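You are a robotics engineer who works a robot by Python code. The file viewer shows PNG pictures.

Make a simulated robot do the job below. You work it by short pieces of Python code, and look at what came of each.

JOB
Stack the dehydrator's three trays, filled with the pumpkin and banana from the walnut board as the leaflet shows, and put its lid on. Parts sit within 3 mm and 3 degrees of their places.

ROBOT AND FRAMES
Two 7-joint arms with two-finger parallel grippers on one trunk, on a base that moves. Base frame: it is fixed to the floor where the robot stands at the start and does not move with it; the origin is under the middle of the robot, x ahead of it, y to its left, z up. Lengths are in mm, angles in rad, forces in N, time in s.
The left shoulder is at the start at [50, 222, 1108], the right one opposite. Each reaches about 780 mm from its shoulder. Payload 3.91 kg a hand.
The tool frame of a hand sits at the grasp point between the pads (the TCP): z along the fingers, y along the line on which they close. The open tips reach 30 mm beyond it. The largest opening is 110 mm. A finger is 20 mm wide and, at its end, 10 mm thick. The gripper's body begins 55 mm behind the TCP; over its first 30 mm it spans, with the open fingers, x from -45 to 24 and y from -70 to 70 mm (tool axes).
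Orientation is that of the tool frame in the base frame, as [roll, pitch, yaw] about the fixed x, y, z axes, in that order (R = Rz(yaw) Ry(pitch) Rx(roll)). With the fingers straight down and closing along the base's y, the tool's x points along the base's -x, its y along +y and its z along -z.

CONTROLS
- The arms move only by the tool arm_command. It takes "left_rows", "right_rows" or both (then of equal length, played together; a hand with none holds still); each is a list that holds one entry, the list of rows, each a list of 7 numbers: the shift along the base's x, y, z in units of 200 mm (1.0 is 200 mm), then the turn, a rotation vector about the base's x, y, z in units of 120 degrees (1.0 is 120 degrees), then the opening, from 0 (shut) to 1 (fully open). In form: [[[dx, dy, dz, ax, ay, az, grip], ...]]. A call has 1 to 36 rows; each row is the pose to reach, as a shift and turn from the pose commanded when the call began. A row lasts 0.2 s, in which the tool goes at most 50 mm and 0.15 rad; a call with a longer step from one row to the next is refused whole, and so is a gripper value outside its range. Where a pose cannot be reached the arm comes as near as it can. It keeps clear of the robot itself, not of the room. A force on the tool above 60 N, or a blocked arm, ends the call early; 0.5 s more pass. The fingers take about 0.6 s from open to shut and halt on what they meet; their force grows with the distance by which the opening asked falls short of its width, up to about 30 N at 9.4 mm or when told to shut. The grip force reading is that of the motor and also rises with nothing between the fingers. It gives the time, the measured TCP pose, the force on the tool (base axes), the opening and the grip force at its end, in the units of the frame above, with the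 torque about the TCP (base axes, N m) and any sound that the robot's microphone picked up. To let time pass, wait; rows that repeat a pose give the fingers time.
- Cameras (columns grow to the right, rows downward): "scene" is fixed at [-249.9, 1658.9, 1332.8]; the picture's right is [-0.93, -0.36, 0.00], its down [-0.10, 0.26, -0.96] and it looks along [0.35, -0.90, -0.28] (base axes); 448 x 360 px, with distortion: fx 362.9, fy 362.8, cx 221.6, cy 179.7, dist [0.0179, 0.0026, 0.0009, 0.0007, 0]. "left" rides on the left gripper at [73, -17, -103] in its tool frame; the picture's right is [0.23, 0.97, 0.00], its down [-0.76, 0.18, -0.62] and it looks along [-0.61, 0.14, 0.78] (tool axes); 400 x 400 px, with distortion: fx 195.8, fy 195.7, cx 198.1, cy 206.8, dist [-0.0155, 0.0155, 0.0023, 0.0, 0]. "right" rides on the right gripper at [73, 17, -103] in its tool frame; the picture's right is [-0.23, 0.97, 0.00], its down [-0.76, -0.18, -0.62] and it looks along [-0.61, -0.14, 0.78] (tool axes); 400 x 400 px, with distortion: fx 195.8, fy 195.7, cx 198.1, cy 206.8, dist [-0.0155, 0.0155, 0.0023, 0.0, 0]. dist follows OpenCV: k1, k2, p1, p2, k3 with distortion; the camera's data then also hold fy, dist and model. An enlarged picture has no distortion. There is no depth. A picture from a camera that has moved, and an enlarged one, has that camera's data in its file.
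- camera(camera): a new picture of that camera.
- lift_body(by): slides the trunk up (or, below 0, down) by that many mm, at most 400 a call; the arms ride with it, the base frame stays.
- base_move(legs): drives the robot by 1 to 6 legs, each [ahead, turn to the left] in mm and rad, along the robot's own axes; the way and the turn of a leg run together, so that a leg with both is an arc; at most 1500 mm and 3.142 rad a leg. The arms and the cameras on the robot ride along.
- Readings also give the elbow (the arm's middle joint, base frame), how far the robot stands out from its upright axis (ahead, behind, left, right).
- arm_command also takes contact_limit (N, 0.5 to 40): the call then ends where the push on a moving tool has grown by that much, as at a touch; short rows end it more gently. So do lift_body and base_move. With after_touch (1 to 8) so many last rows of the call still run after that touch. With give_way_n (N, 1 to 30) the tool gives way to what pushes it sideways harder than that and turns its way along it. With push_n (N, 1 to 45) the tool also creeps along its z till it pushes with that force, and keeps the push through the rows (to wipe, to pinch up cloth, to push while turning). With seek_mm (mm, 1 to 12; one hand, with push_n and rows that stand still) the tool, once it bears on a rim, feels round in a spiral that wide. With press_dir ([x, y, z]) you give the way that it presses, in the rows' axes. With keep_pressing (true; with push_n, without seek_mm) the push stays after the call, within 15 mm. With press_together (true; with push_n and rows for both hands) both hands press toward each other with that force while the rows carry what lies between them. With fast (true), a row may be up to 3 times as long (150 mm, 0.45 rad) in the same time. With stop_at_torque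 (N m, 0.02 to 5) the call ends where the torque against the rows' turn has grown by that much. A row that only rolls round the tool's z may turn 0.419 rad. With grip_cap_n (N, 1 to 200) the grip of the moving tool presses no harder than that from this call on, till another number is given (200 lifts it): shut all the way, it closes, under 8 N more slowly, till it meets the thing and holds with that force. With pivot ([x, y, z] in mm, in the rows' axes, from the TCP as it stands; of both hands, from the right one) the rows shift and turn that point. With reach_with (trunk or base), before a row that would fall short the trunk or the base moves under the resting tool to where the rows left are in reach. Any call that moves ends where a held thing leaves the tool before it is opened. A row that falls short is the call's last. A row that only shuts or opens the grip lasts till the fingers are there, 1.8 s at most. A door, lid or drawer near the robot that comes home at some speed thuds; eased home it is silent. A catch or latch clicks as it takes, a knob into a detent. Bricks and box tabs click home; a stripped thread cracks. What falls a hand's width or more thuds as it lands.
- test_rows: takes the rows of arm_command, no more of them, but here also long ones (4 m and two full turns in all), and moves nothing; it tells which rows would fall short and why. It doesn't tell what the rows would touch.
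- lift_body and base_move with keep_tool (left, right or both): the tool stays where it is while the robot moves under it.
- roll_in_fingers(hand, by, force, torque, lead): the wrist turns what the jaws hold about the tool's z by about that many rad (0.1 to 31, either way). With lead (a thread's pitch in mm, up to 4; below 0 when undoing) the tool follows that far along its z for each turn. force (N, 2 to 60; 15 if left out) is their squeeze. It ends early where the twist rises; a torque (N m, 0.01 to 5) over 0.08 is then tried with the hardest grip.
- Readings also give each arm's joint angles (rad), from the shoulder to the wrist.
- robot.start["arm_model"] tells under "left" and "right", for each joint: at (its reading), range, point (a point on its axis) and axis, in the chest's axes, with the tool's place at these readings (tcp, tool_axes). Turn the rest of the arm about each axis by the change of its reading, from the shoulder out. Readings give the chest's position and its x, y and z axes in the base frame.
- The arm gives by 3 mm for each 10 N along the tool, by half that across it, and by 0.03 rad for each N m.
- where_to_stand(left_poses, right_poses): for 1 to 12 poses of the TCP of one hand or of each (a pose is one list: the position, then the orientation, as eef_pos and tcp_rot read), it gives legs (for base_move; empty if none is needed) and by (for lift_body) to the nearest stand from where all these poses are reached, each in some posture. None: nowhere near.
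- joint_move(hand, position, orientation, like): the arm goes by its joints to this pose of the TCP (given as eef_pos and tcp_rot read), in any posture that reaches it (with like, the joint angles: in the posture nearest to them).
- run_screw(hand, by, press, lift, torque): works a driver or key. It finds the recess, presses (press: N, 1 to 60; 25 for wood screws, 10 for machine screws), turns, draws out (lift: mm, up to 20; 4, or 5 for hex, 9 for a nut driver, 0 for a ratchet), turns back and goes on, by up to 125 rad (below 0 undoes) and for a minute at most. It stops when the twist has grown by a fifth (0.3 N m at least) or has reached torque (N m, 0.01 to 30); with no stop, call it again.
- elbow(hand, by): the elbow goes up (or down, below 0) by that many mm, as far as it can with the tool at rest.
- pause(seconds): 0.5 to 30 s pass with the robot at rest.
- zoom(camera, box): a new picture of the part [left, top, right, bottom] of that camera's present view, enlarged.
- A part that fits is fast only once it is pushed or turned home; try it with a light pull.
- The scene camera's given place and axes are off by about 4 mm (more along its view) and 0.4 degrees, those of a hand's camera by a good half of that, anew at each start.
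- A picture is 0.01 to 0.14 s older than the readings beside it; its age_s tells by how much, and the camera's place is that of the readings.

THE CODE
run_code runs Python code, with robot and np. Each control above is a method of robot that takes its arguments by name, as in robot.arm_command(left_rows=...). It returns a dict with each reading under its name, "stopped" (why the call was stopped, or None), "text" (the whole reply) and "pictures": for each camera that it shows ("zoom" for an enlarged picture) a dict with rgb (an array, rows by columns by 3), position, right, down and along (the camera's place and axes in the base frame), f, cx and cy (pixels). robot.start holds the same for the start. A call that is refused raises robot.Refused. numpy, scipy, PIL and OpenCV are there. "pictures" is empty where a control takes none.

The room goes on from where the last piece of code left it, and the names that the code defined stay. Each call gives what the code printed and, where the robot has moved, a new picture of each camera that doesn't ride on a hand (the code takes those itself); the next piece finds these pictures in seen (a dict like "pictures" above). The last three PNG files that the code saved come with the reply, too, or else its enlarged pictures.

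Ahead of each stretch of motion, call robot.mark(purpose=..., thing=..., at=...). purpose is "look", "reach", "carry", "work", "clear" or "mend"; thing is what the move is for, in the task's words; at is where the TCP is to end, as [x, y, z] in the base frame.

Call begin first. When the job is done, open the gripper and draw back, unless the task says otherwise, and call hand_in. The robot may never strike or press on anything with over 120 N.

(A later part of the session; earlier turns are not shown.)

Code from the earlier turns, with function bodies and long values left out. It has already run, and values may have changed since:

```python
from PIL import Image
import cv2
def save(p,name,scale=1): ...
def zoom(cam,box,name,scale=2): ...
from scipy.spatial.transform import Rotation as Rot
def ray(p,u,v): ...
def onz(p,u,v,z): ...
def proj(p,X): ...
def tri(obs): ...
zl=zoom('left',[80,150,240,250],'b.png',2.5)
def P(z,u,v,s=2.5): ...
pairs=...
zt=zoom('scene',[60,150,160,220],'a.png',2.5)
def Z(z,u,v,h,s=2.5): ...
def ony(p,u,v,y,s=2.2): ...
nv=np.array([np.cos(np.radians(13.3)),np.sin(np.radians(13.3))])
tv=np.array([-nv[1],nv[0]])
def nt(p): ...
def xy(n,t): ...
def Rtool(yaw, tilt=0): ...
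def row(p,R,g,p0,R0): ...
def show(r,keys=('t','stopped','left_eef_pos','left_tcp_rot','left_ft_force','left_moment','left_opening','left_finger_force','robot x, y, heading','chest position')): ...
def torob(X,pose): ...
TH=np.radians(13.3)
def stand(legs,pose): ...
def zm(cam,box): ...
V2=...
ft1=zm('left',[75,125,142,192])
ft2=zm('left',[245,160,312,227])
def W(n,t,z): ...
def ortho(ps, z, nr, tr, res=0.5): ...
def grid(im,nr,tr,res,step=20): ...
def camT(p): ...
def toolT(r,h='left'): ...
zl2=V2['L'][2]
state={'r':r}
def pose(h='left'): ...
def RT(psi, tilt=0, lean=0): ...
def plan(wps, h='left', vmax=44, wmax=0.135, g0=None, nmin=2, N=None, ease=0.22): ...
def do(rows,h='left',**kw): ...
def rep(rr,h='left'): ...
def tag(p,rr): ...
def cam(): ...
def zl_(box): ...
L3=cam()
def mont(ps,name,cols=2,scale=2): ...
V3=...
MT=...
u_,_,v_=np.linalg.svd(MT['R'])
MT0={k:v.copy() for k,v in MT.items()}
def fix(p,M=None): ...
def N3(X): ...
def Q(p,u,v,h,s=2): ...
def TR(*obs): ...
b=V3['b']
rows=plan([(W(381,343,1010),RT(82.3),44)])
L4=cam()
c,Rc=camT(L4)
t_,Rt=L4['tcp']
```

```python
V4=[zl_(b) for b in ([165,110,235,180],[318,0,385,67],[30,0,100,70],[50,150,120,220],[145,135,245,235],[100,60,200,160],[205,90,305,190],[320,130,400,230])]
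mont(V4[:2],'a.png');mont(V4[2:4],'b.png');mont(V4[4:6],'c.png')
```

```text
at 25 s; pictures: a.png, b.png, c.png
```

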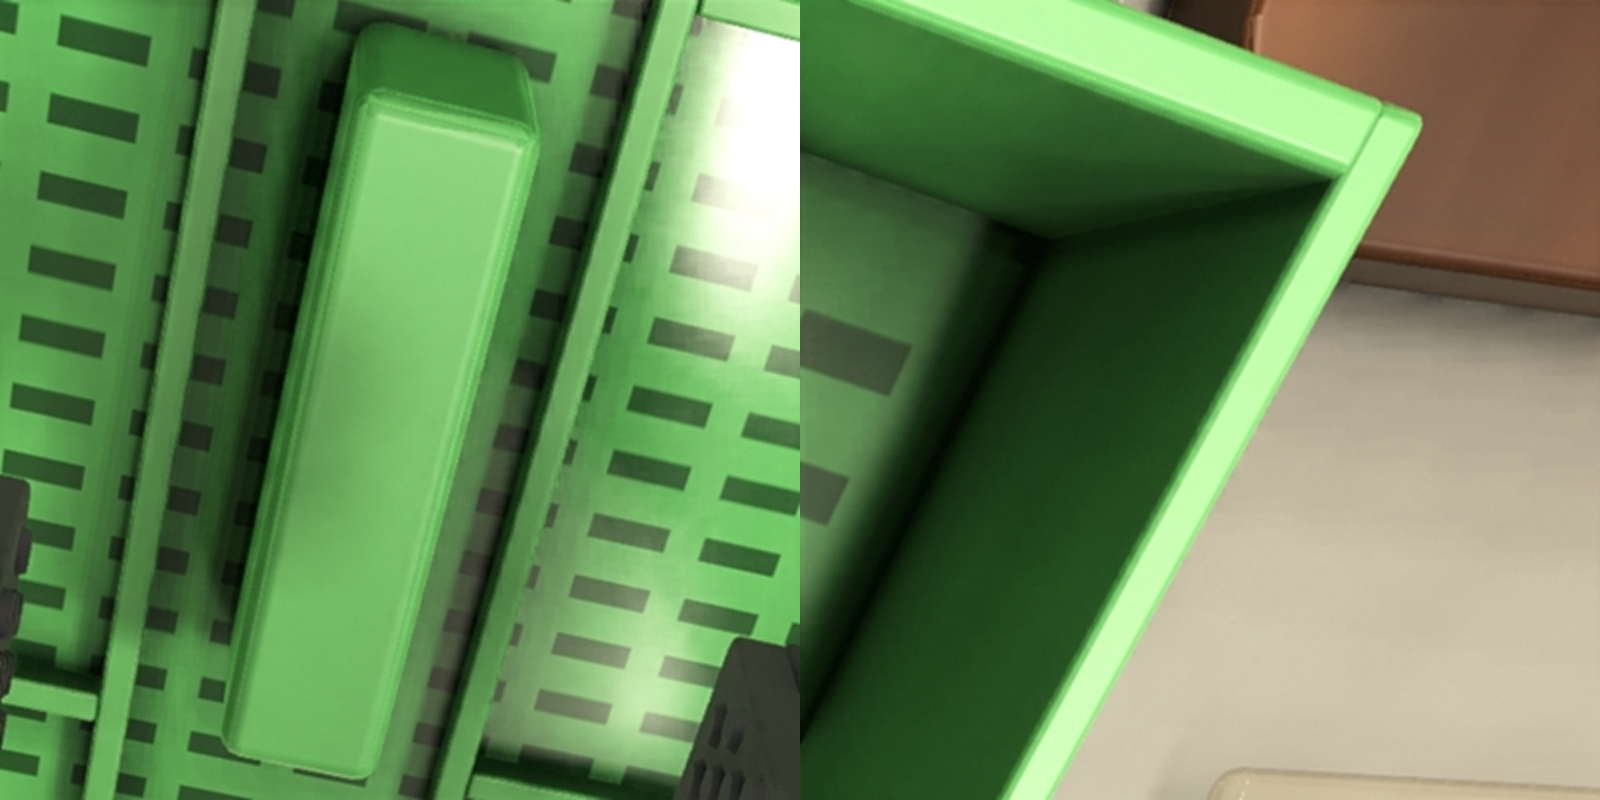

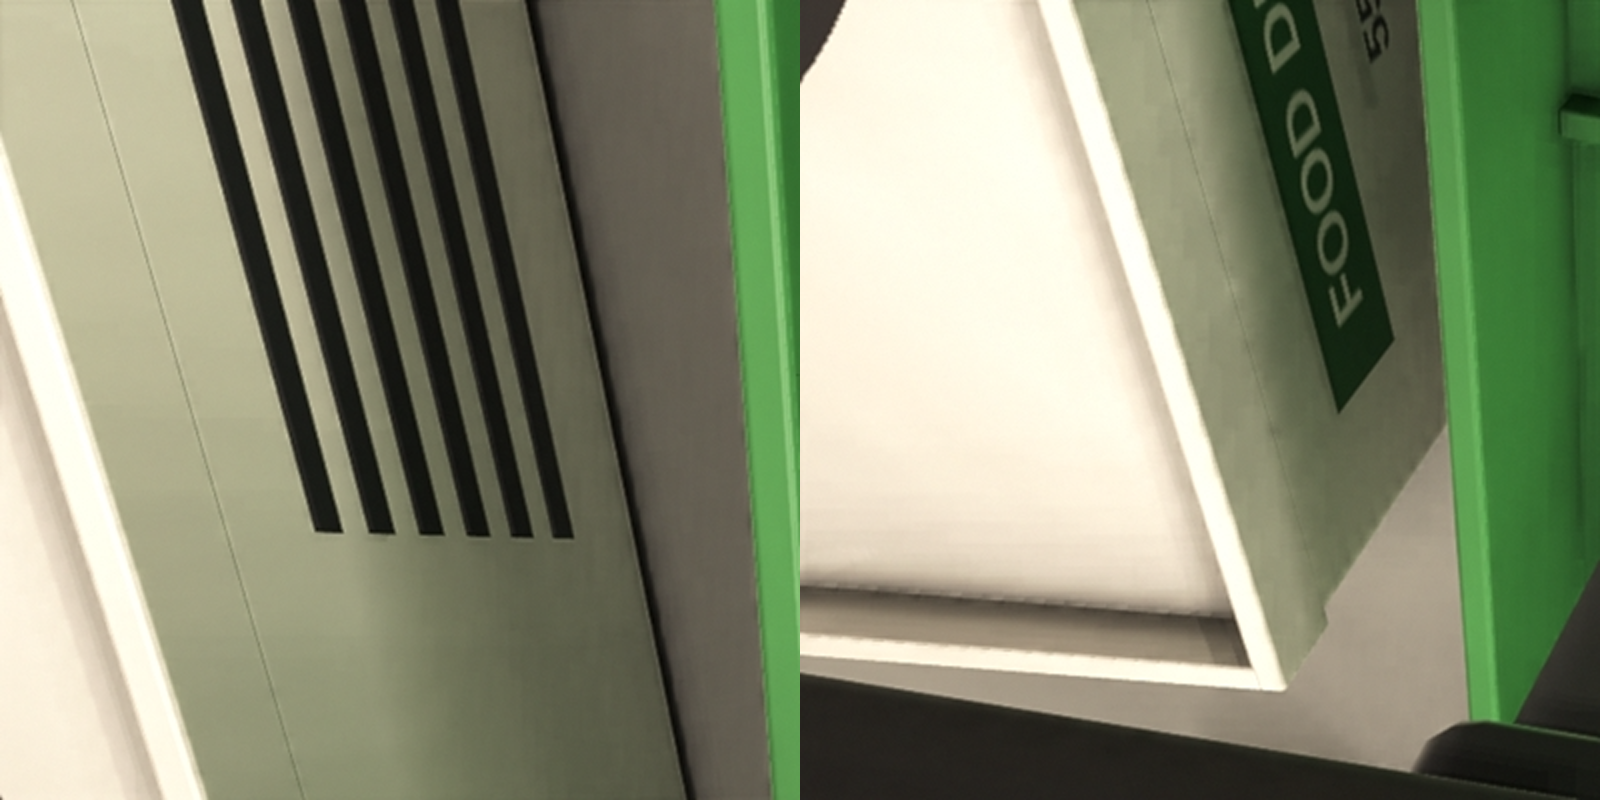

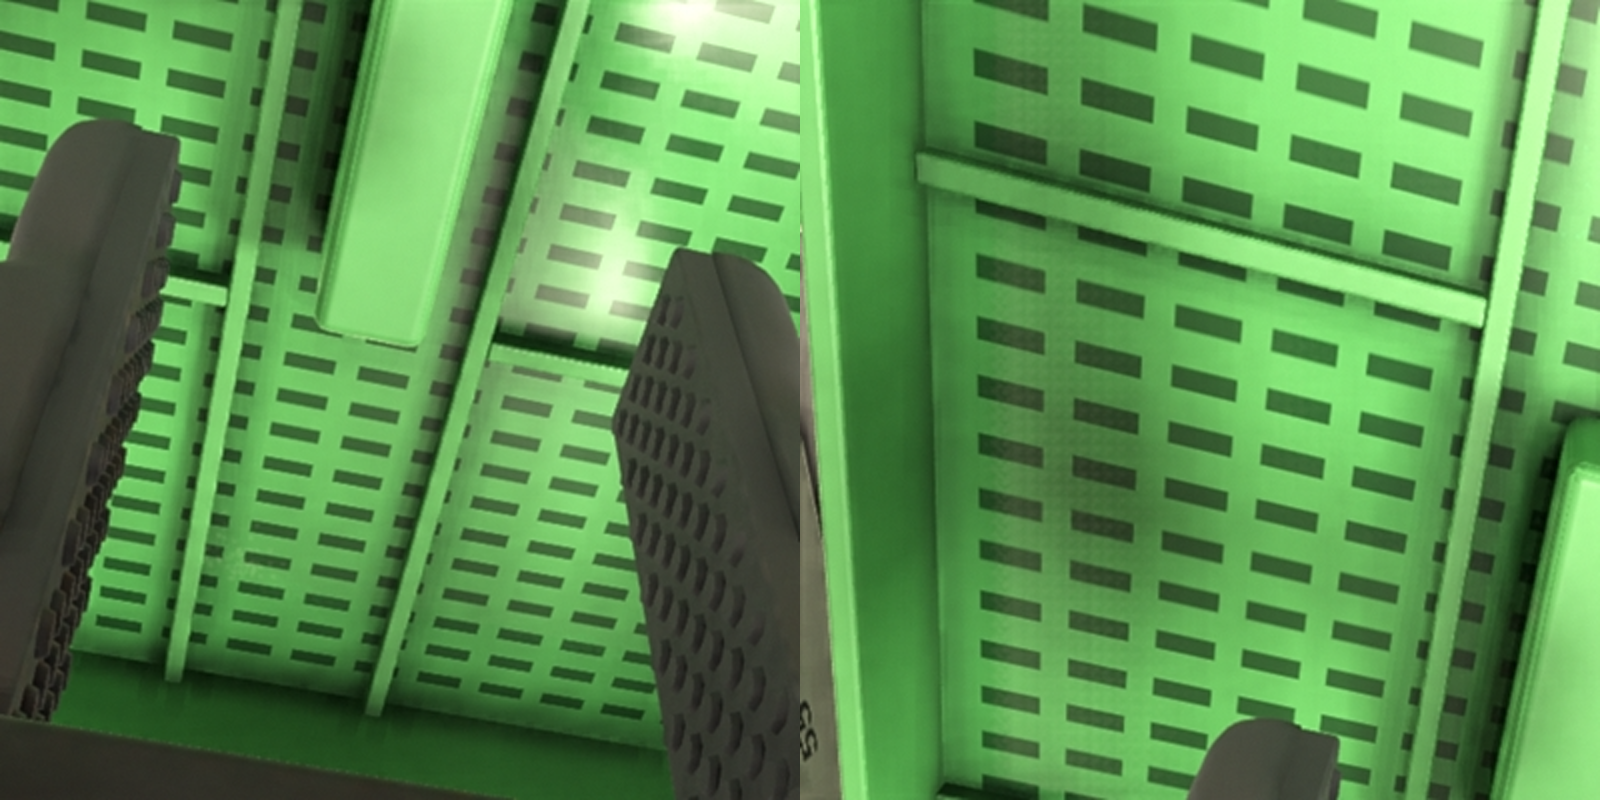

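```python
from scipy.optimize import least_squares
obs=[] # (view, pic, u, v, kind, spec)
def O(view,p,u,v,kind,spec,s=2,w=1): obs.append((view,p,(u+.5)/s-.5,(v+.5)/s-.5,kind,spec,w))
hop2=V2['L'][3];hop3=V3['hop'];h3=V3['h'];nl=V3['nl']
# tray
for view,p,u,v,k,sa,sb in [(2,zl2,412,479,'out',-1,-1),(2,zl2,722,757,'out',1,-1),(3,b[0],190,153,'out',1,-1),(3,b[1],708,373,'out',1,1),(3,nl,711,361,'out',-1,1),
 (3,b[0],216,137,'in',1,-1),(3,b[1],700,351,'in',1,1),(3,nl,670,386,'in',-1,1),(3,b[0],260,77,'fl',1,-1),(3,b[1],645,268,'fl',1,1),(3,nl,510,399,'fl',-1,1),
 (3,h3,142,85,'j',-1,-1),(3,h3,748,303,'j',-1,1),(3,h3,40,462,'j',1,-1),(3,h3,601,647,'j',1,1),(3,b[1],186,144,'jw',1,1),
 (4,V4[1],624,116,'out',-1,-1),(4,V4[1],538,178,'in',-1,-1),(4,V4[1],252,238,'fl',-1,-1),(4,V4[5],684,312,'j',1,-1),(4,V4[4],226,296,'j',1,1),(4,V4[4],492,352,'j',-1,1),(4,V4[5],118,171,'jw',1,-1),(4,V4[4],174,681,'lw',1,1),(4,V4[4],374,714,'lw',-1,1),
 (3,h3,192,265,'h',-1,-1),(3,h3,660,418,'h',-1,1),(3,h3,614,543,'h',1,1),(3,h3,154,392,'h',1,-1),(4,V4[0],372,103,'h',1,-1),(4,V4[0],532,138,'h',-1,-1),(4,V4[0],226,745,'h',1,1),(4,V4[0],370,775,'h',-1,1)]:
    O(view,p,u,v,'tray',(k,sa,sb),w=0.4 if k=='h' else 1)
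for view,p,u,v,k,sa,sb in [(3,b[1],564,470,'out',-1,1),(4,V4[3],487,690,'out',-1,1),(4,V4[3],452,667,'in',-1,1),(3,b[0],200,528,'in',-1,-1),(3,b[3],438,675,'out',1,1),(3,b[3],426,661,'in',1,1),(3,b[3],418,633,'fl',1,1),(3,V3['ring'],385,408,'fl',0,0)]:
    O(view,p,u,v,'base',(k,sa,sb))
for name,lst in {'lab1':[(3,b[1],397,376),(4,V4[3],540,414)],'lab2':[(3,b[1],377,332),(4,V4[3],595,340)],'v1':[(3,b[0],655,504),(4,V4[2],315,532)],'v2':[(3,b[0],672,403),(4,V4[2],574,539)],
 'pA':[(2,hop2,343,131),(3,hop3,624,81)],'pB':[(2,hop2,611,307),(3,hop3,618,705)],'hA':[(2,hop2,353,181),(3,hop3,575,150)],'hB':[(2,hop2,559,315),(3,hop3,579,644)],'hC':[(2,hop2,167,397),(3,hop3,150,27)]}.items():
    for view,p,u,v in lst: O(view,p,u,v,'pt',name)
for k,(x,y) in {'b00':(116,441),'b01':(245,446),'b02':(373,447),'b03':(495,451),'b10':(114,337),'b11':(241,331),'b13':(503,341)}.items():
    p=V2['L'][1] if x>300 else V2['L'][0]
    uv=proj(p,W(270-y*.5,260-x*.5,864))[0];O(2,p,uv[0],uv[1],'pt',k,s=1,w=0.5);O(0,zl,*pairs[k][1],'pt',k,s=2.5,w=0.5)
for view,p,u,v,sx,sy,op in [(2,ft1,519,199,1,-1,110.1),(2,ft1,526,500,-1,-1,110.1),(2,ft2,315,181,1,1,110.1),(2,ft2,186,425,-1,1,110.1),(3,b[0],194,376,1,-1,79.9),(3,b[1],390,430,1,1,79.9),(3,b[1],277,681,-1,1,79.9),(4,V4[4],181,138,1,-1,43.9),(4,V4[4],677,249,1,1,43.9),(4,V4[4],611,426,-1,1,43.9)]:
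    O(view,p,u,v,'tip',(sx,sy,op),w=0.5)
def BA(obs,posn=0.4,rotn=0.002,src='tcp',fsig=0.003,verbose=True):
    prm={'mc':([0,0,0],2.5),'mr':([0,0,0],0.006),'f':([0],fsig),'tray':([378,343,-7.8,938],None),'base':([582,327,-.4,920],None),'dims':([83,113,80,110,27,16.5,37,3,15,7,27,3,8],None),'tip':([10,0.5,30],np.array([0.5,1,1]))}
    for o in obs:
        prm.setdefault(('v',o[0]),([0]*6,np.array([posn]*3+[rotn]*3)))
        if o[4]=='pt' and o[5] not in prm:
            prm[o[5]]=(list(tri([(fix(q[1]),q[2],q[3]) for q in obs if q[4]=='pt' and q[5]==o[5]])[0]),None)
    keys=list(prm);idx={};x0=[]
    for k in keys: idx[k]=slice(len(x0),len(x0)+len(prm[k][0]));x0+=list(prm[k][0])
    x0=np.array(x0,float)
    def res(x,split=False):
        g=lambda k:x[idx[k]]
        Mc=MT0['c']+g('mc');dR=Rot.from_rotvec(g('mr')).as_matrix();MR=dR@MT0['R'];out=[]
        A,B,Ai,Bi,dep,ja,rb,hr,ra,ha,hb,hz,bd=g('dims')
        for view,p,u,v,kind,spec,w in obs:
            t_,Rt=p['tcp']
            if src=='cam':
                c,Rc=camT(p);Rt=Rc@MT0['R'].T;t_=c-Rt@MT0['c']
            dv=g(('v',view));t_=t_+dv[:3];Rt=Rot.from_rotvec(dv[3:]).as_matrix()@Rt
            if kind=='pt': X=g(spec)
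            elif kind=='tip': tp=g('tip');X=t_+Rt@np.array([spec[0]*tp[0],spec[1]*(spec[2]/2+tp[1]),tp[2]])
            else:
                n0,t0,yw,z0=g(kind);k,sa,sb=spec
                a,bb,dz={'out':(A,B,0),'in':(Ai,Bi,0),'fl':(Ai,Bi,-(dep if kind=='tray' else bd)),'j':(ja,rb,hr-dep),'jw':(Ai,rb,hr-dep),'lw':(ra,Bi,hr-dep),'h':(ha,hb,-hz)}[k]
                a*=sa;bb*=sb;c_,s_=np.cos(np.radians(yw)),np.sin(np.radians(yw));X=W(n0+a*c_-bb*s_,t0+a*s_+bb*c_,z0+dz)
            Xc=(Rt@MR).T@(X-(t_+Rt@Mc));f=p['f']*(1+g('f')[0])
            out+=[w*(f*Xc[0]/Xc[2]+p['cx']-u),w*(f*Xc[1]/Xc[2]+p['cy']-v)]
        pr=[(g(k)-np.array(prm[k][0]))/prm[k][1] for k in keys if prm[k][1] is not None]
        return (np.array(out),pr) if split else np.r_[out,np.concatenate(pr)]
    sol=least_squares(res,x0,x_scale='jac',loss='soft_l1',f_scale=2)
    sd=np.sqrt(np.diag(np.linalg.pinv(sol.jac.T@sol.jac)))
    e,_=res(sol.x,True)
    if verbose:
        print(src,'cost',sol.cost,'rms',np.sqrt((e**2).mean()))
        for k in keys:
            v=sol.x[idx[k]]
            if prm[k][1] is None and len(v)==3: print(k,N3(v),end='; ')
            else: print('\n',k,np.round(v,4).tolist(),'+-',np.round(sd[idx[k]],3).tolist(),end='; ')
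        print('\nworst',[(obs[i//2][0],obs[i//2][4:6],round(e[i],1)) for i in np.argsort(-abs(e))[:6]])
    return {k:sol.x[idx[k]] for k in keys}
S1=BA(obs);S2=BA(obs,src='cam')
```

```text
tcp cost 25.852869406313886 rms 0.5107811581110199

 mc [-4.6123, 2.7985, 2.9853] +- [0.504, 0.288, 1.156]; 
 mr [0.0042, -0.0044, -0.0008] +- [0.002, 0.002, 0.002]; 
 f [0.0006] +- [0.002]; 
 tray [380.2448, 343.3802, -7.6009, 945.6501] +- [0.367, 0.489, 0.113, 1.376]; 
 base [578.912, 325.8707, -0.1844, 927.4297] +- [0.888, 0.69, 0.139, 1.455]; 
 dims [79.5187, 109.6859, 76.8455, 106.8904, 25.7775, 18.3692, 35.7549, 3.1975, 16.5298, 6.0902, 26.9301, 5.0475, 7.6096] +- [0.285, 0.397, 0.276, 0.388, 0.254, 0.106, 0.161, 0.466, 0.241, 0.161, 0.196, 0.599, 0.499]; 
 tip [9.7077, 0.7279, 29.5911] +- [0.109, 0.23, 0.982]; 
 ('v', 2) [0.0631, -0.1683, 0.0264, -0.0004, -0.0008, -0.0013] +- [0.39, 0.385, 0.391, 0.002, 0.002, 0.002]; 
 ('v', 3) [-0.1829, -0.3353, -0.093, -0.0006, 0.0011, 0.0003] +- [0.351, 0.373, 0.364, 0.002, 0.002, 0.001]; 
 ('v', 4) [0.1091, 0.6302, 0.0459, 0.0009, -0.0004, -0.0001] +- [0.359, 0.418, 0.35, 0.002, 0.002, 0.001]; lab1 [498.94 415.76 904.11]; lab2 [499.66 416.58 887.18]; v1 [499.26 281.15 905.34]; v2 [498.68 281.16 867.98]; pA [320.17 197.95 850.97]; pB [439.53 189.58 852.62]; hA [332.41 187.55 853.  ]; hB [426.65 180.48 852.06]; hC [326.09 103.85 853.24]; b00 [ 53.17 198.27 869.7 ]; 
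 ('v', 0) [0.0072, -0.0211, 0.0202, -0.0002, -0.0002, -0.0001] +- [0.399, 0.389, 0.398, 0.002, 0.002, 0.002]; b01 [ 50.69 134.9  869.34]; b02 [ 50.31  72.51 870.62]; b03 [ 48.27  12.26 869.74]; b10 [104.12 199.16 869.4 ]; b11 [107.06 137.14 870.25]; b13 [102.23   8.96 870.24]; 
worst [(3, ('tray', ('jw', 1, 1)), np.float64(-2.2)), (4, ('tray', ('jw', 1, -1)), np.float64(-1.7)), (3, ('tray', ('in', -1, 1)), np.float64(-1.6)), (3, ('tray', ('j', -1, 1)), np.float64(-1.4)), (3, ('tray', ('j', -1, -1)), np.float64(-1.4)), (3, ('tray', ('j', -1, 1)), np.float64(-1.2))]
cam cost 23.978584063688395 rms 0.5169461023888785

 mc [-4.2398, 2.3917, 1.9112] +- [0.504, 0.287, 1.125]; 
 mr [0.0021, -0.0027, -0.0012] +- [0.002, 0.002, 0.002]; 
 f [0.0002] +- [0.002]; 
 tray [379.6597, 343.2477, -7.5731, 947.2785] +- [0.366, 0.451, 0.114, 1.352]; 
 base [578.3173, 325.8817, -0.1779, 929.2537] +- [0.882, 0.662, 0.138, 1.432]; 
 dims [79.5689, 109.729, 76.8872, 106.9284, 25.7599, 18.3695, 35.7307, 3.3979, 16.5258, 6.0822, 26.9028, 4.751, 7.5471] +- [0.283, 0.393, 0.274, 0.385, 0.253, 0.106, 0.16, 0.462, 0.244, 0.16, 0.197, 0.598, 0.492]; 
 tip [9.7981, 1.1382, 29.709] +- [0.111, 0.231, 0.956]; 
 ('v', 2) [0.0084, 0.1343, 0.0244, 0.0015, -0.0005, -0.0003] +- [0.388, 0.381, 0.391, 0.002, 0.002, 0.002]; 
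 ('v', 3) [0.0766, 0.182, 0.0488, 0.0003, 0.0003, 0.0002] +- [0.341, 0.337, 0.361, 0.002, 0.002, 0.001]; 
 ('v', 4) [-0.1304, -0.1824, -0.1205, 0.0006, 0.0006, -0.0007] +- [0.359, 0.339, 0.353, 0.002, 0.002, 0.001]; lab1 [498.26 415.71 906.05]; lab2 [499.06 416.62 888.95]; v1 [497.77 281.14 909.12]; v2 [497.62 281.15 871.16]; pA [319.78 198.   852.67]; pB [438.94 189.77 854.7 ]; hA [332.01 187.62 854.68]; hB [426.1  180.67 854.04]; hC [325.75 103.94 854.58]; b00 [ 52.73 198.06 867.38]; 
 ('v', 0) [0.0442, -0.1339, 0.0461, -0.0011, -0.0006, -0.0007] +- [0.4, 0.397, 0.399, 0.002, 0.002, 0.002]; b01 [ 50.29 134.33 866.96]; b02 [ 49.93  71.57 868.14]; b03 [ 47.92  10.95 867.08]; b10 [104.05 198.97 867.03]; b11 [107.02 136.57 867.88]; b13 [102.2    7.66 867.68]; 
worst [(4, ('tray', ('jw', 1, -1)), np.float64(-2.3)), (3, ('tray', ('jw', 1, 1)), np.float64(-2.2)), (3, ('tray', ('in', -1, 1)), np.float64(-1.5)), (3, ('tray', ('j', 1, 1)), np.float64(1.3)), (3, ('tray', ('fl', 1, 1)), np.float64(-1.2)), (3, ('tray', ('j', -1, 1)), np.float64(-1.2))]
at 25 s; pictures: none, as the robot has not moved
```

```python
def setMT(S):
    MT['c']=MT0['c']+S['mc'];MT['R']=Rot.from_rotvec(S['mr']).as_matrix()@MT0['R']
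setMT({k:(S1[k]+S2[k])/2 for k in ('mc','mr')})
def toolavg(p,wc=0.5):
    t_,Rt=p['tcp'];c,Rc=camT(p);Rt2=Rc@MT0['R'].T;t2=c-Rt2@MT0['c']
    dR=Rot.from_matrix(Rt2@Rt.T).as_rotvec()*wc
    return t_*(1-wc)+t2*wc,Rot.from_rotvec(dR).as_matrix()@Rt
def fix(p,M=None,wc=0.5):
    M=M or MT
    if 'tcp' not in p: return p
    t_,Rt=toolavg(p,wc);q=dict(p);Rc=Rt@M['R'];q['position']=t_+Rt@M['c'];q['right'],q['down'],q['along']=Rc.T;return q
p0,R0_=pose()
tgt=W(380.1,342.4,955.7)
rows=plan([(tgt,RT(82.4),28)],vmax=18)
rows+= [rows[-1][:6]+[0.0]]
robot.mark(purpose='reach',thing='first tray',at=list(tgt))
rr=do(rows)
L5=cam();save(L5,'l.png',2.5)
```

```text
t 26.4 ntz [380.5 343.7 955.7] psi 82.6 zdir [0.1 0.2] F [-0.1, -0.1, 0.2]  open 13.6 30.1 chest z 1108.7 q [1.21, 2.46, -1.39, 2.03, -1.34, 1.4, -0.74] elbow [ 202.  565. 1194.]  
  >> ["left joints allow a turn about the tool's z of: [2.269, -3.84]"]
at 26 s; pictures: scene, l.png
```

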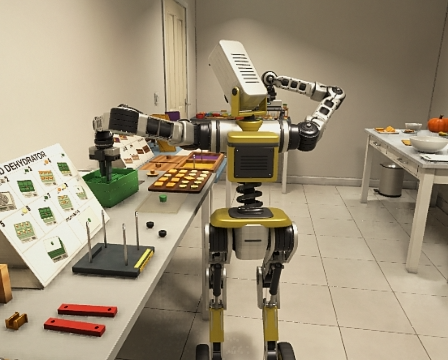

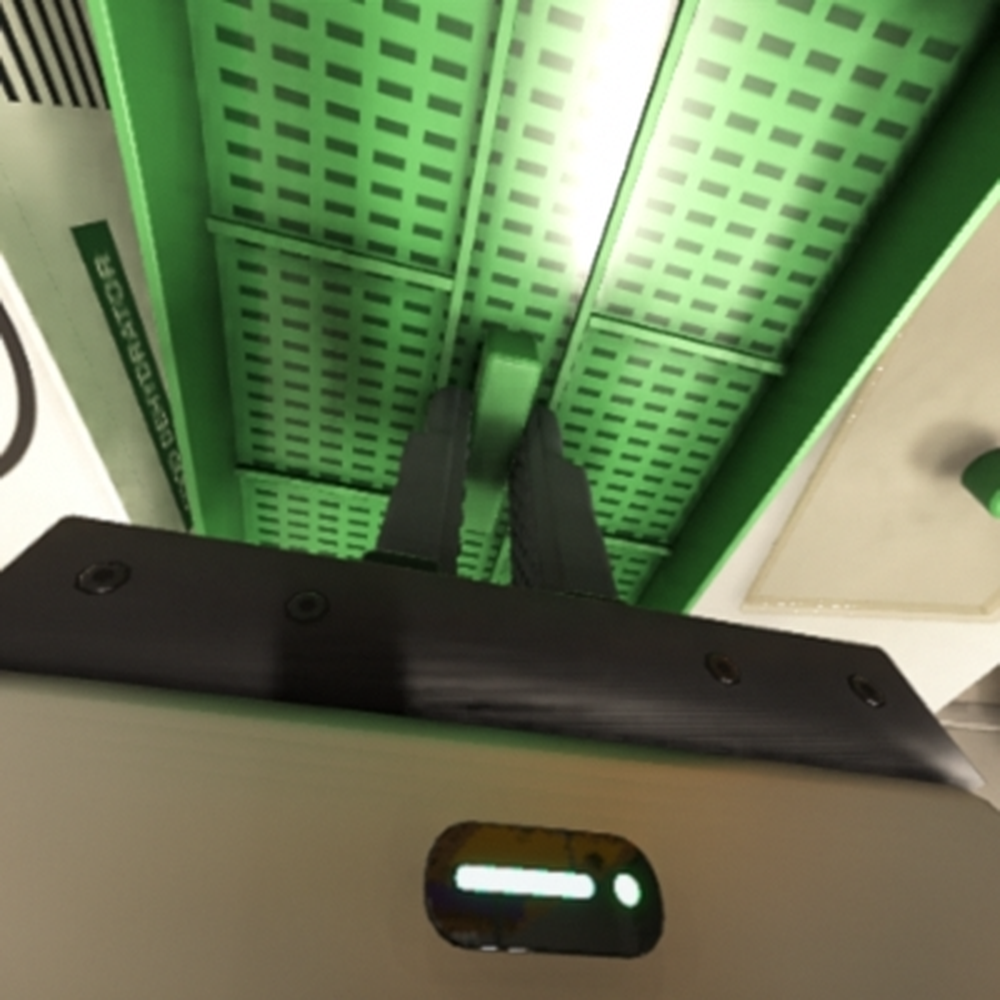

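```python
V5=[zl_(b_) for b_ in ([0,0,100,100],[150,85,250,185],[60,120,160,220],[235,130,335,230])]
mont(V5[:2],'a.png');mont(V5[2:],'b.png')
c,Rc=camT(L5);t_,Rt=L5['tcp'];print(Rt.T@(c-t_),N3(toolavg(L5,1)[0]))
```

```text
[  74.2   -16.63 -103.8 ] [380.16 342.31 956.32]
at 26 s; pictures: a.png, b.png
```

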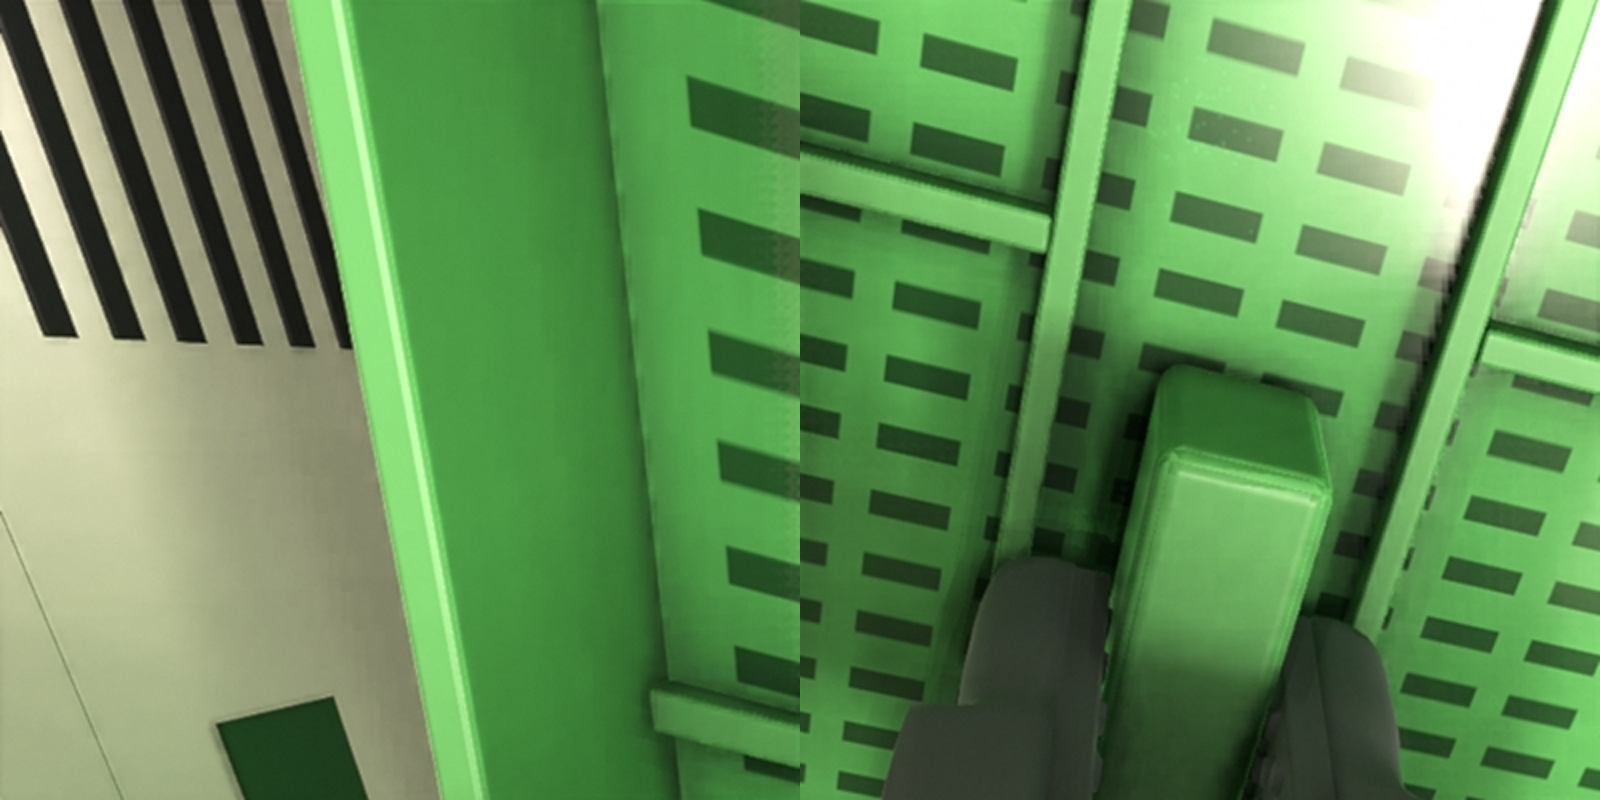

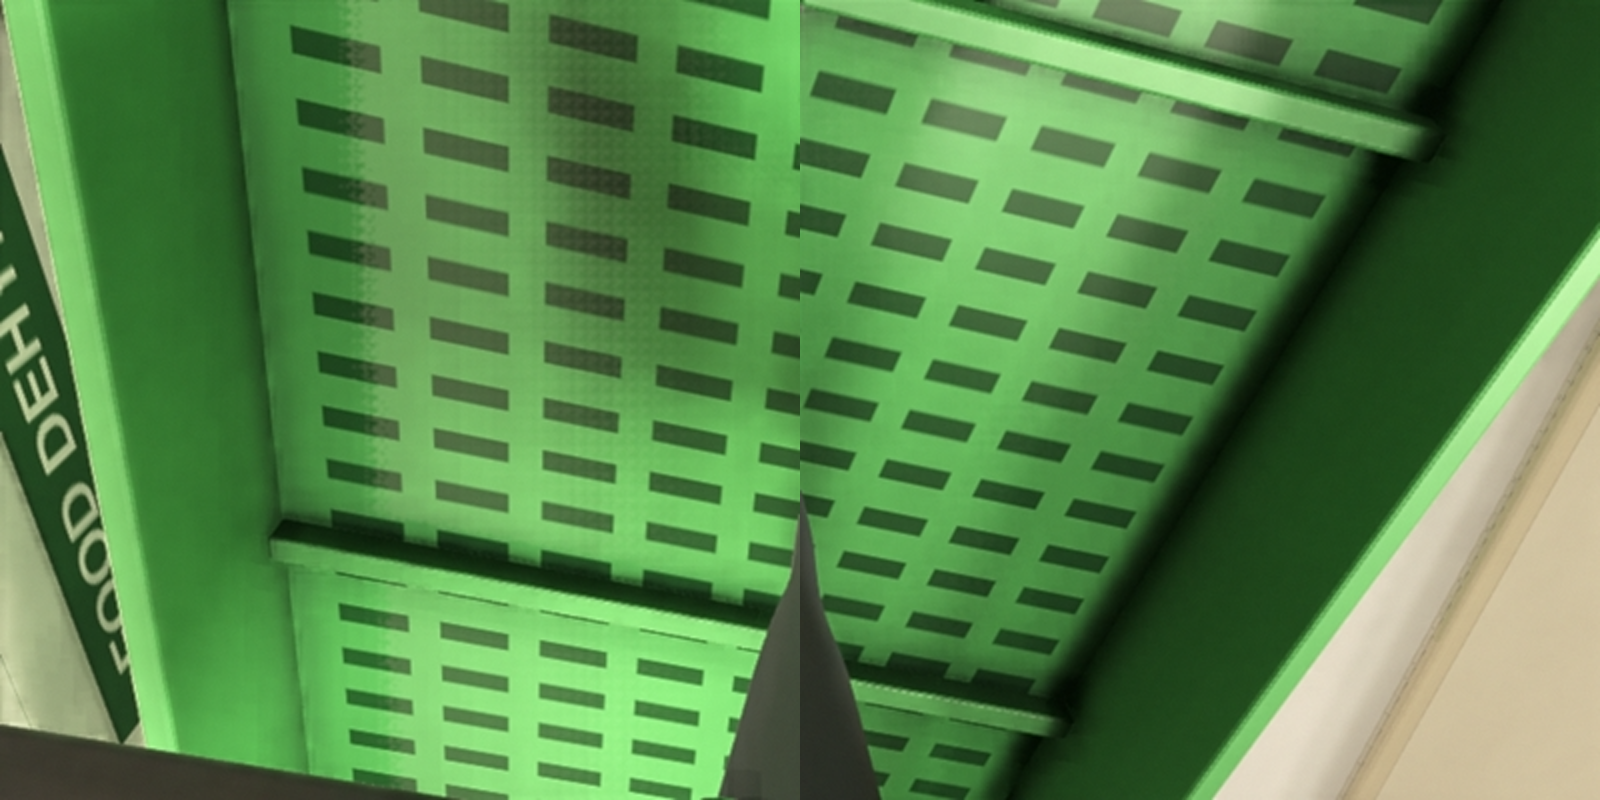

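```python
for view,p,u,v,k,sa,sb in [(5,V5[0],652,711,'jw',1,-1),(5,V5[1],248,234,'j',1,-1),(5,V5[1],687,347,'j',-1,-1),(5,V5[2],272,548,'jw',1,1),(5,V5[3],632,142,'jw',-1,-1),(5,V5[3],268,724,'jw',-1,1)]:
    O(view,p,u,v,'tray',(k,sa,sb))
O(5,V5[0],45,337,'pt','v1');O(5,V5[2],125,743,'pt','lab1')
S1=BA(obs,posn=0.7);S2=BA(obs,src='cam',posn=0.7)
def viewpose(S,p,view,src):
    t_,Rt=toolavg(p,1 if src=='cam' else 0);dv=S[('v',view)];return t_+dv[:3],Rot.from_rotvec(dv[3:]).as_matrix()@Rt
for S,src in ((S1,'tcp'),(S2,'cam')):
    for p,vw in ((L3,3),(L4,4),(L5,5)):
        t_,Rt=viewpose(S,p,vw,src);print(src,vw,N3(t_),np.degrees(np.arctan2(-Rt[1,0],-Rt[0,0])-TH))
```

```text
tcp cost 32.198701304157325 rms 0.555842635615139

 mc [-4.6696, 2.4648, 2.8435] +- [0.499, 0.281, 1.169]; 
 mr [0.0021, -0.0036, -0.0014] +- [0.002, 0.002, 0.002]; 
 f [0.0003] +- [0.002]; 
 tray [380.2253, 343.8959, -7.5611, 945.7248] +- [0.435, 0.576, 0.112, 1.431]; 
 base [579.0819, 326.5962, -0.1234, 927.1934] +- [1.045, 0.76, 0.137, 1.505]; 
 dims [79.5807, 109.7361, 76.9071, 106.9341, 25.7233, 18.4033, 35.7709, 3.1096, 16.5343, 6.0895, 26.9324, 5.0757, 7.5252] +- [0.335, 0.465, 0.324, 0.453, 0.259, 0.106, 0.166, 0.431, 0.243, 0.161, 0.205, 0.57, 0.492]; 
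 tip [9.7203, 0.7892, 29.5984] +- [0.111, 0.245, 0.979]; 
 ('v', 2) [-0.0392, -0.394, -0.1557, -0.0002, 0.0002, -0.001] +- [0.649, 0.619, 0.655, 0.002, 0.002, 0.002]; 
 ('v', 3) [0.0231, -0.0737, -0.2289, -0.0009, 0.001, 0.0009] +- [0.5, 0.489, 0.585, 0.002, 0.002, 0.001]; 
 ('v', 4) [0.0838, 1.2546, -0.0099, 0.0012, -0.0002, 0.0] +- [0.453, 0.492, 0.429, 0.002, 0.002, 0.001]; lab1 [499.47 417.24 902.54]; lab2 [499.98 417.71 886.14]; v1 [500.35 281.8  903.15]; v2 [499.53 281.81 865.83]; pA [320.29 198.51 851.02]; pB [439.54 190.32 852.91]; hA [332.54 188.13 853.04]; hB [426.7  181.21 852.3 ]; hC [326.32 104.39 853.05]; b00 [ 53.14 198.61 869.64]; 
 ('v', 0) [0.0479, -0.1403, 0.0811, -0.0004, -0.0003, -0.0002] +- [0.695, 0.653, 0.692, 0.002, 0.002, 0.002]; b01 [ 50.72 135.23 869.14]; b02 [ 50.38  72.8  870.28]; b03 [ 48.39  12.51 869.25]; b10 [104.1  199.54 869.37]; b11 [107.09 137.5  870.08]; b13 [102.38   9.24 869.76]; 
 ('v', 5) [-0.1159, -0.3526, 0.3174, -0.0002, 0.0021, -0.0009] +- [0.453, 0.476, 0.516, 0.002, 0.002, 0.001]; 
worst [(3, ('tray', ('jw', 1, 1)), np.float64(-2.2)), (4, ('tray', ('jw', 1, -1)), np.float64(-1.9)), (5, ('tray', ('j', -1, -1)), np.float64(-1.6)), (3, ('tray', ('in', -1, 1)), np.float64(-1.6)), (3, ('base', ('out', -1, 1)), np.float64(-1.5)), (5, ('tray', ('jw', -1, -1)), np.float64(1.4))]
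cam cost 33.21992945876672 rms 0.5690803173294647

 mc [-4.5227, 2.1573, 2.3847] +- [0.499, 0.284, 1.157]; 
 mr [0.0004, -0.0027, -0.0017] +- [0.002, 0.002, 0.002]; 
 f [-0.0] +- [0.002]; 
 tray [379.8629, 343.2671, -7.5137, 946.5897] +- [0.45, 0.56, 0.113, 1.428]; 
 base [578.9028, 326.1358, -0.0852, 928.1768] +- [1.051, 0.753, 0.138, 1.502]; 
 dims [79.6714, 109.8475, 76.994, 107.0424, 25.7446, 18.4197, 35.7888, 3.2024, 16.5488, 6.0937, 26.9488, 4.9871, 7.4852] +- [0.332, 0.462, 0.322, 0.45, 0.259, 0.106, 0.165, 0.431, 0.245, 0.161, 0.205, 0.571, 0.49]; 
 tip [9.7643, 0.9773, 29.6532] +- [0.113, 0.247, 0.968]; 
 ('v', 2) [-0.1142, 0.2019, -0.1309, 0.0009, 0.0002, -0.0004] +- [0.652, 0.603, 0.654, 0.002, 0.002, 0.002]; 
 ('v', 3) [0.2196, 0.1724, 0.012, -0.001, 0.0008, 0.0011] +- [0.507, 0.478, 0.579, 0.002, 0.002, 0.001]; 
 ('v', 4) [0.1955, -0.4774, -0.3656, 0.0006, 0.0006, -0.0006] +- [0.467, 0.457, 0.436, 0.002, 0.002, 0.001]; lab1 [499.28 416.93 903.24]; lab2 [499.72 417.31 887.01]; v1 [499.99 281.22 904.49]; v2 [499.12 281.23 867.38]; pA [320.07 197.88 852.07]; pB [439.29 189.77 854.14]; hA [332.32 187.5  854.06]; hB [426.46 180.65 853.46]; hC [326.16 103.73 853.83]; b00 [ 52.91 197.97 867.51]; 
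 ('v', 0) [0.1565, -0.4893, 0.1563, -0.0013, -0.0007, -0.0008] +- [0.701, 0.701, 0.697, 0.002, 0.002, 0.002]; b01 [ 50.47 134.33 867.02]; b02 [ 50.13  71.65 868.13]; b03 [ 48.13  11.09 867.01]; b10 [104.13 198.89 867.27]; b11 [107.11 136.6  868.04]; b13 [102.34   7.83 867.66]; 
 ('v', 5) [-0.4779, 0.5889, 0.3252, 0.0006, 0.0028, -0.0009] +- [0.471, 0.451, 0.522, 0.002, 0.002, 0.001]; 
worst [(3, ('tray', ('jw', 1, 1)), np.float64(-2.3)), (4, ('tray', ('jw', 1, -1)), np.float64(-2.0)), (5, ('tray', ('j', -1, -1)), np.float64(-1.8)), (3, ('tray', ('in', -1, 1)), np.float64(-1.5)), (3, ('tray', ('j', -1, 1)), np.float64(-1.4)), (3, ('base', ('out', -1, 1)), np.float64(-1.4))]
tcp 3 [ 419.72  300.52 1129.97] -4.965484725394097
tcp 4 [ 380.7   342.96 1009.19] 82.1904587746694
tcp 5 [380.28 343.36 956.02] 82.59363190957954
cam 3 [ 419.59  299.8  1130.58] -4.927771283122492
cam 4 [ 380.2   342.6  1009.81] 82.24000349907195
cam 5 [379.83 343.   956.65] 82.63833650181857
at 26 s; pictures: none, as the robot has not moved
```

```python
setMT({k:(S1[k]+S2[k])/2 for k in ('mc','mr')})
DIM=(S1['dims']+S2['dims'])/2;BASE=(S1['base']+S2['base'])/2;STACK=(S1['tray']+S2['tray'])/2
def zonvert(p,u,v,nt_,s=2):
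    o,d=ray(*P(fix(p),u,v,s));X=xy(*nt_);k=((X-o[:2])@d[:2])/(d[:2]@d[:2]);return o[2]+k*d[2]
c0=Q(zl2,412,479,STACK[3]);print(c0,[zonvert(zl2,u,v,c0) for u,v in [(355,455),(310,435),(272,417)]])
est={'p':W(380.05,343.2,956.3),'R':RT(82.62)}
_pose=pose
def pose(h='left'):
    return (est['p'].copy(),est['R']) if h=='left' else _pose(h)
def do(rows,h='left',**kw):
    rr=robot.arm_command(left_rows=[rows],**kw);state['r']=rr;state['g_left']=rows[-1][6]*110
    d=np.array(rows[-1][:3])*200;dR=Rot.from_rotvec(np.array(rows[-1][3:6])*np.radians(120))
    p=cam();state['pic']=p;tm,Rm=toolavg(p);Rm=Rot.from_matrix(Rm)
    pc,Rc=est['p']+d,dR*est['R']
    state['cmd_err']=np.array([*(nt(tm)-nt(pc)),tm[2]-pc[2]])
    k=1 if rr['stopped'] else (0.6 if np.linalg.norm(d)>100 else 0.3)
    est['p']=pc+k*(tm-pc);est['R']=Rot.from_rotvec(k*(Rm*Rc.inv()).as_rotvec())*Rc
    rep(rr);print('   meas-cmd',state['cmd_err'],np.degrees((Rm*Rc.inv()).as_rotvec()),'est',N3(est['p']))
    return rr
def rep(rr,h='left'):
    p=np.array(rr[h+'_eef_pos']);R=Rot.from_euler('xyz',rr[h+'_tcp_rot']).as_matrix()
    psi=np.degrees(np.arctan2(-R[1,0],-R[0,0])-TH);F=np.array(rr.get(h+'_mean force',rr[h+'_ft_force']))
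    print('t',rr['t'],'ntz',np.round([*nt(p),p[2]],1),'psi %.1f'%psi,'zdir',np.round(np.degrees([R[:2,2]@nv,R[:2,2]@tv]),1),'F',np.round([F[:2]@nv,F[:2]@tv,F[2]],1),'M',rr[h+'_moment'],'open',rr[h+'_opening'],rr[h+'_finger_force'],'chest',rr['chest position'][2],'q',np.round(rr[h+'_joint angles'],2).tolist(),'elbow',np.round([*nt(np.array(rr[h+'_elbow'])),rr[h+'_elbow'][2]]),'STOP' if rr['stopped'] else '',rr['stopped'] or '')
    ex=[ln for ln in rr['text'].split('\n') if not any(ln.startswith(k) for k in ('t:','left_','right_','trunk travel','robot x','stands out','chest','stops so far','left joints','right joints'))]
    if ex: print('  >>',ex)
rows=plan([(W(380.05,343.2,978),RT(82.62),0),(W(415,340,1002),RT(84),0),(W(550,328,1002),RT(89.3),0),(W(579,326,984),RT(90.06),0)],vmax=24)
print(len(rows),robot.test_rows(left_rows=[rows])['text'])
robot.mark(purpose='carry',thing='first tray onto the base',at=list(W(579,326,968)))
rr=do(rows)
L6=state['pic'];save(L6,'l.png',2)
zoom('scene',[60,130,160,210],'a.png',2.5);
```

```text
[286.98 245.43] [np.float64(914.9540747625451), np.float64(885.8940995758344), np.float64(857.4023276878372)]
12 every row is in reach
t 29.3 ntz [579.4 325.1 983.3] psi 90.0 zdir [0.  0.2] F [-0.1  0.4 -2.1] M [0.03, 0.03, 0.0] open 13.6 29.8 chest 1106.3 q [0.93, 1.89, -1.06, 0.91, -1.36, 1.6, -1.11] elbow [ 312.  436. 1159.]  
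   meas-cmd [-0.01 -0.82 -0.64] [ 0.22 -0.08 -0.06] est [578.99 325.51 983.61]
at 29 s; pictures: scene, l.png, a.png
```

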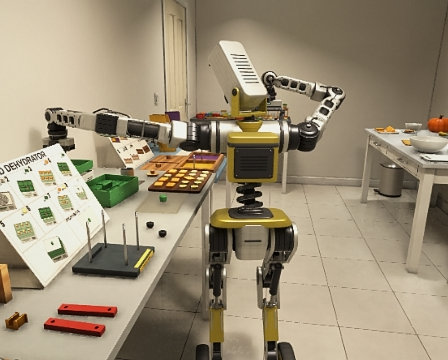

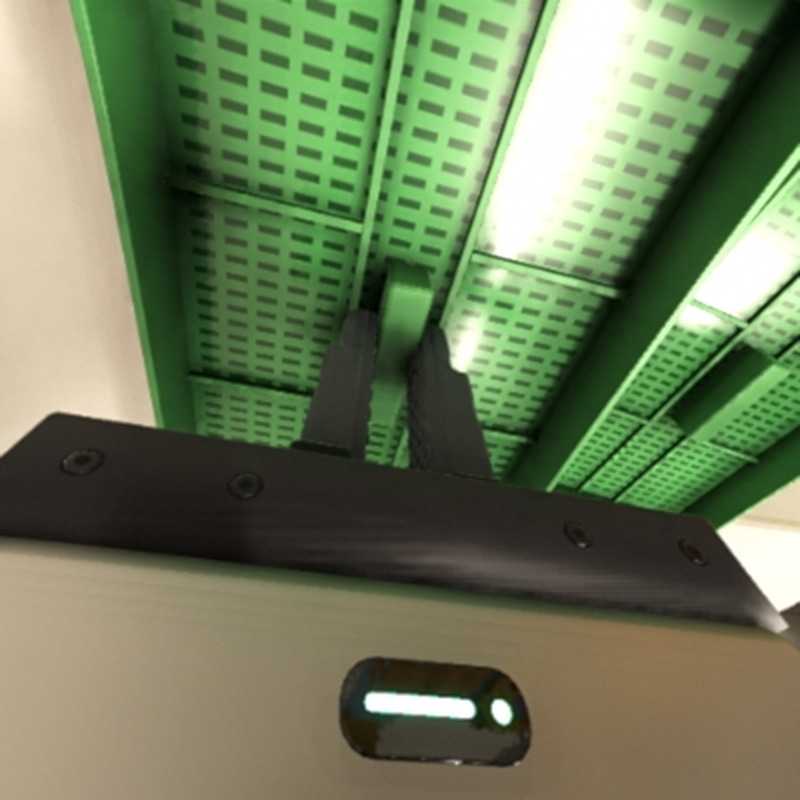

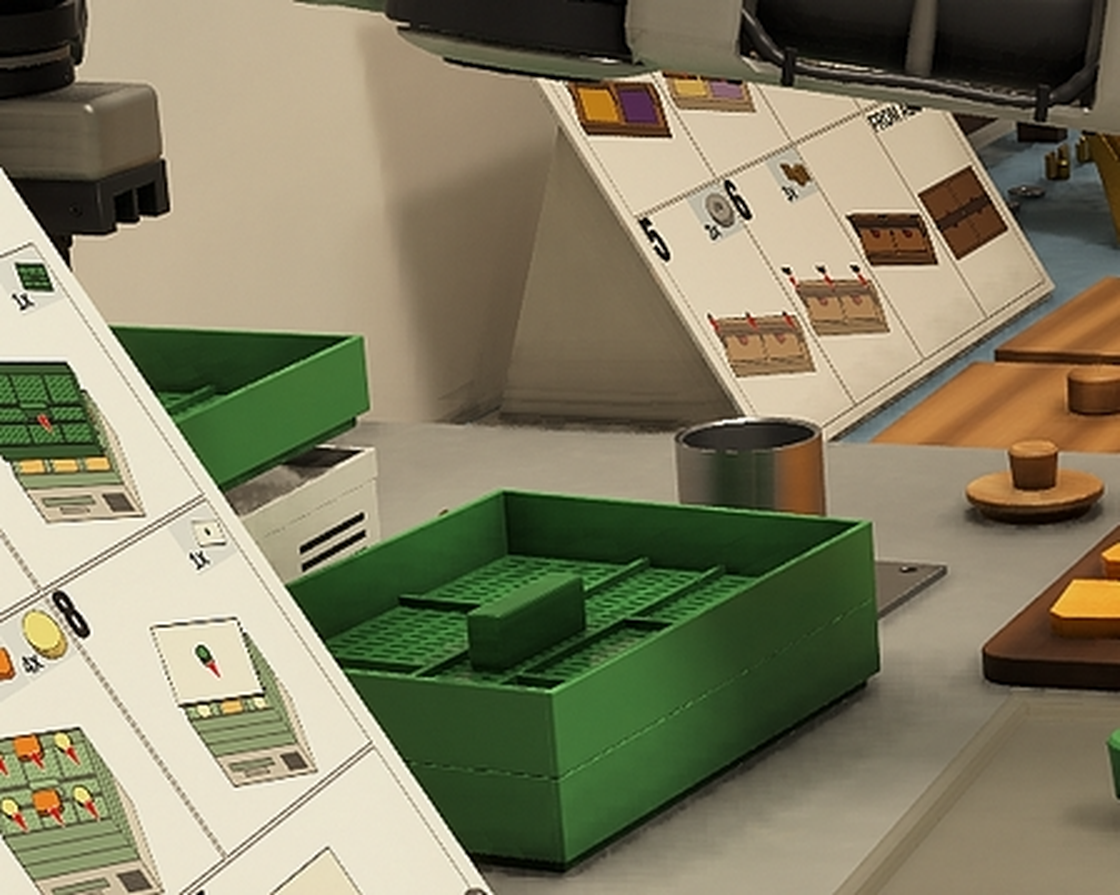

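```python
def line(tgt,R,g,n):
    p0,R0=pose();d=(np.array(tgt)-p0)/200;w=(R*R0.inv()).as_rotvec()/np.radians(120)
    return d,w
def lower(tgt,R,g,fine=8,step=1.5,coarse=5):
    p0,R0=pose();tgt=np.array(tgt);H=p0[2]-tgt[2];w=(R*R0.inv()).as_rotvec()/np.radians(120)
    hs=[];nc=int(np.ceil(max(H-fine,0)/coarse))
    hs+=list(np.linspace(0,max(H-fine,0),nc+1)[1:]);nf=int(np.ceil(min(fine,H)/step));hs+=list(np.linspace(max(H-fine,0),H,nf+1)[1:])
    rows=[]
    for h in hs:
        k=min(1,h/max(min(H,max(H-fine,4)),1e-6))
        rows.append(list(map(float,[*((tgt-p0)[:2]*k/200),-h/200,*(w*k),g/110])))
    return rows
rows=lower(W(578.8,326,965.5),RT(90.06),0,fine=11)
rr=do(rows,contact_limit=5)
L7=state['pic'];save(L7,'l.png',2)
zoom('scene',[70,150,120,190],'a.png',2.5);
```

```text
t 32.1 ntz [578.7 325.6 967. ] psi 90.0 zdir [0.  0.2] F [-0.3  0.4 -1.1] M [-0.02, -0.02, 0.02] open 13.6 30.1 chest 1106.2 q [0.95, 1.89, -1.13, 0.93, -1.33, 1.55, -1.1] elbow [ 311.  437. 1158.] STOP stopped in row 10 (left hand): the force on the tool changed by as much as was asked; the commanded pose now lies on the row's line, as far along as the tool got
  >> ["stopped in row 10 (left hand): the force on the tool changed by as much as was asked; the commanded pose now lies on the row's line, as far along as the tool got"]
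   meas-cmd [-0.09 -0.12  1.88] [ 0.19 -0.06 -0.02] est [578.71 325.88 967.38]
at 32 s; pictures: scene, l.png, a.png
```

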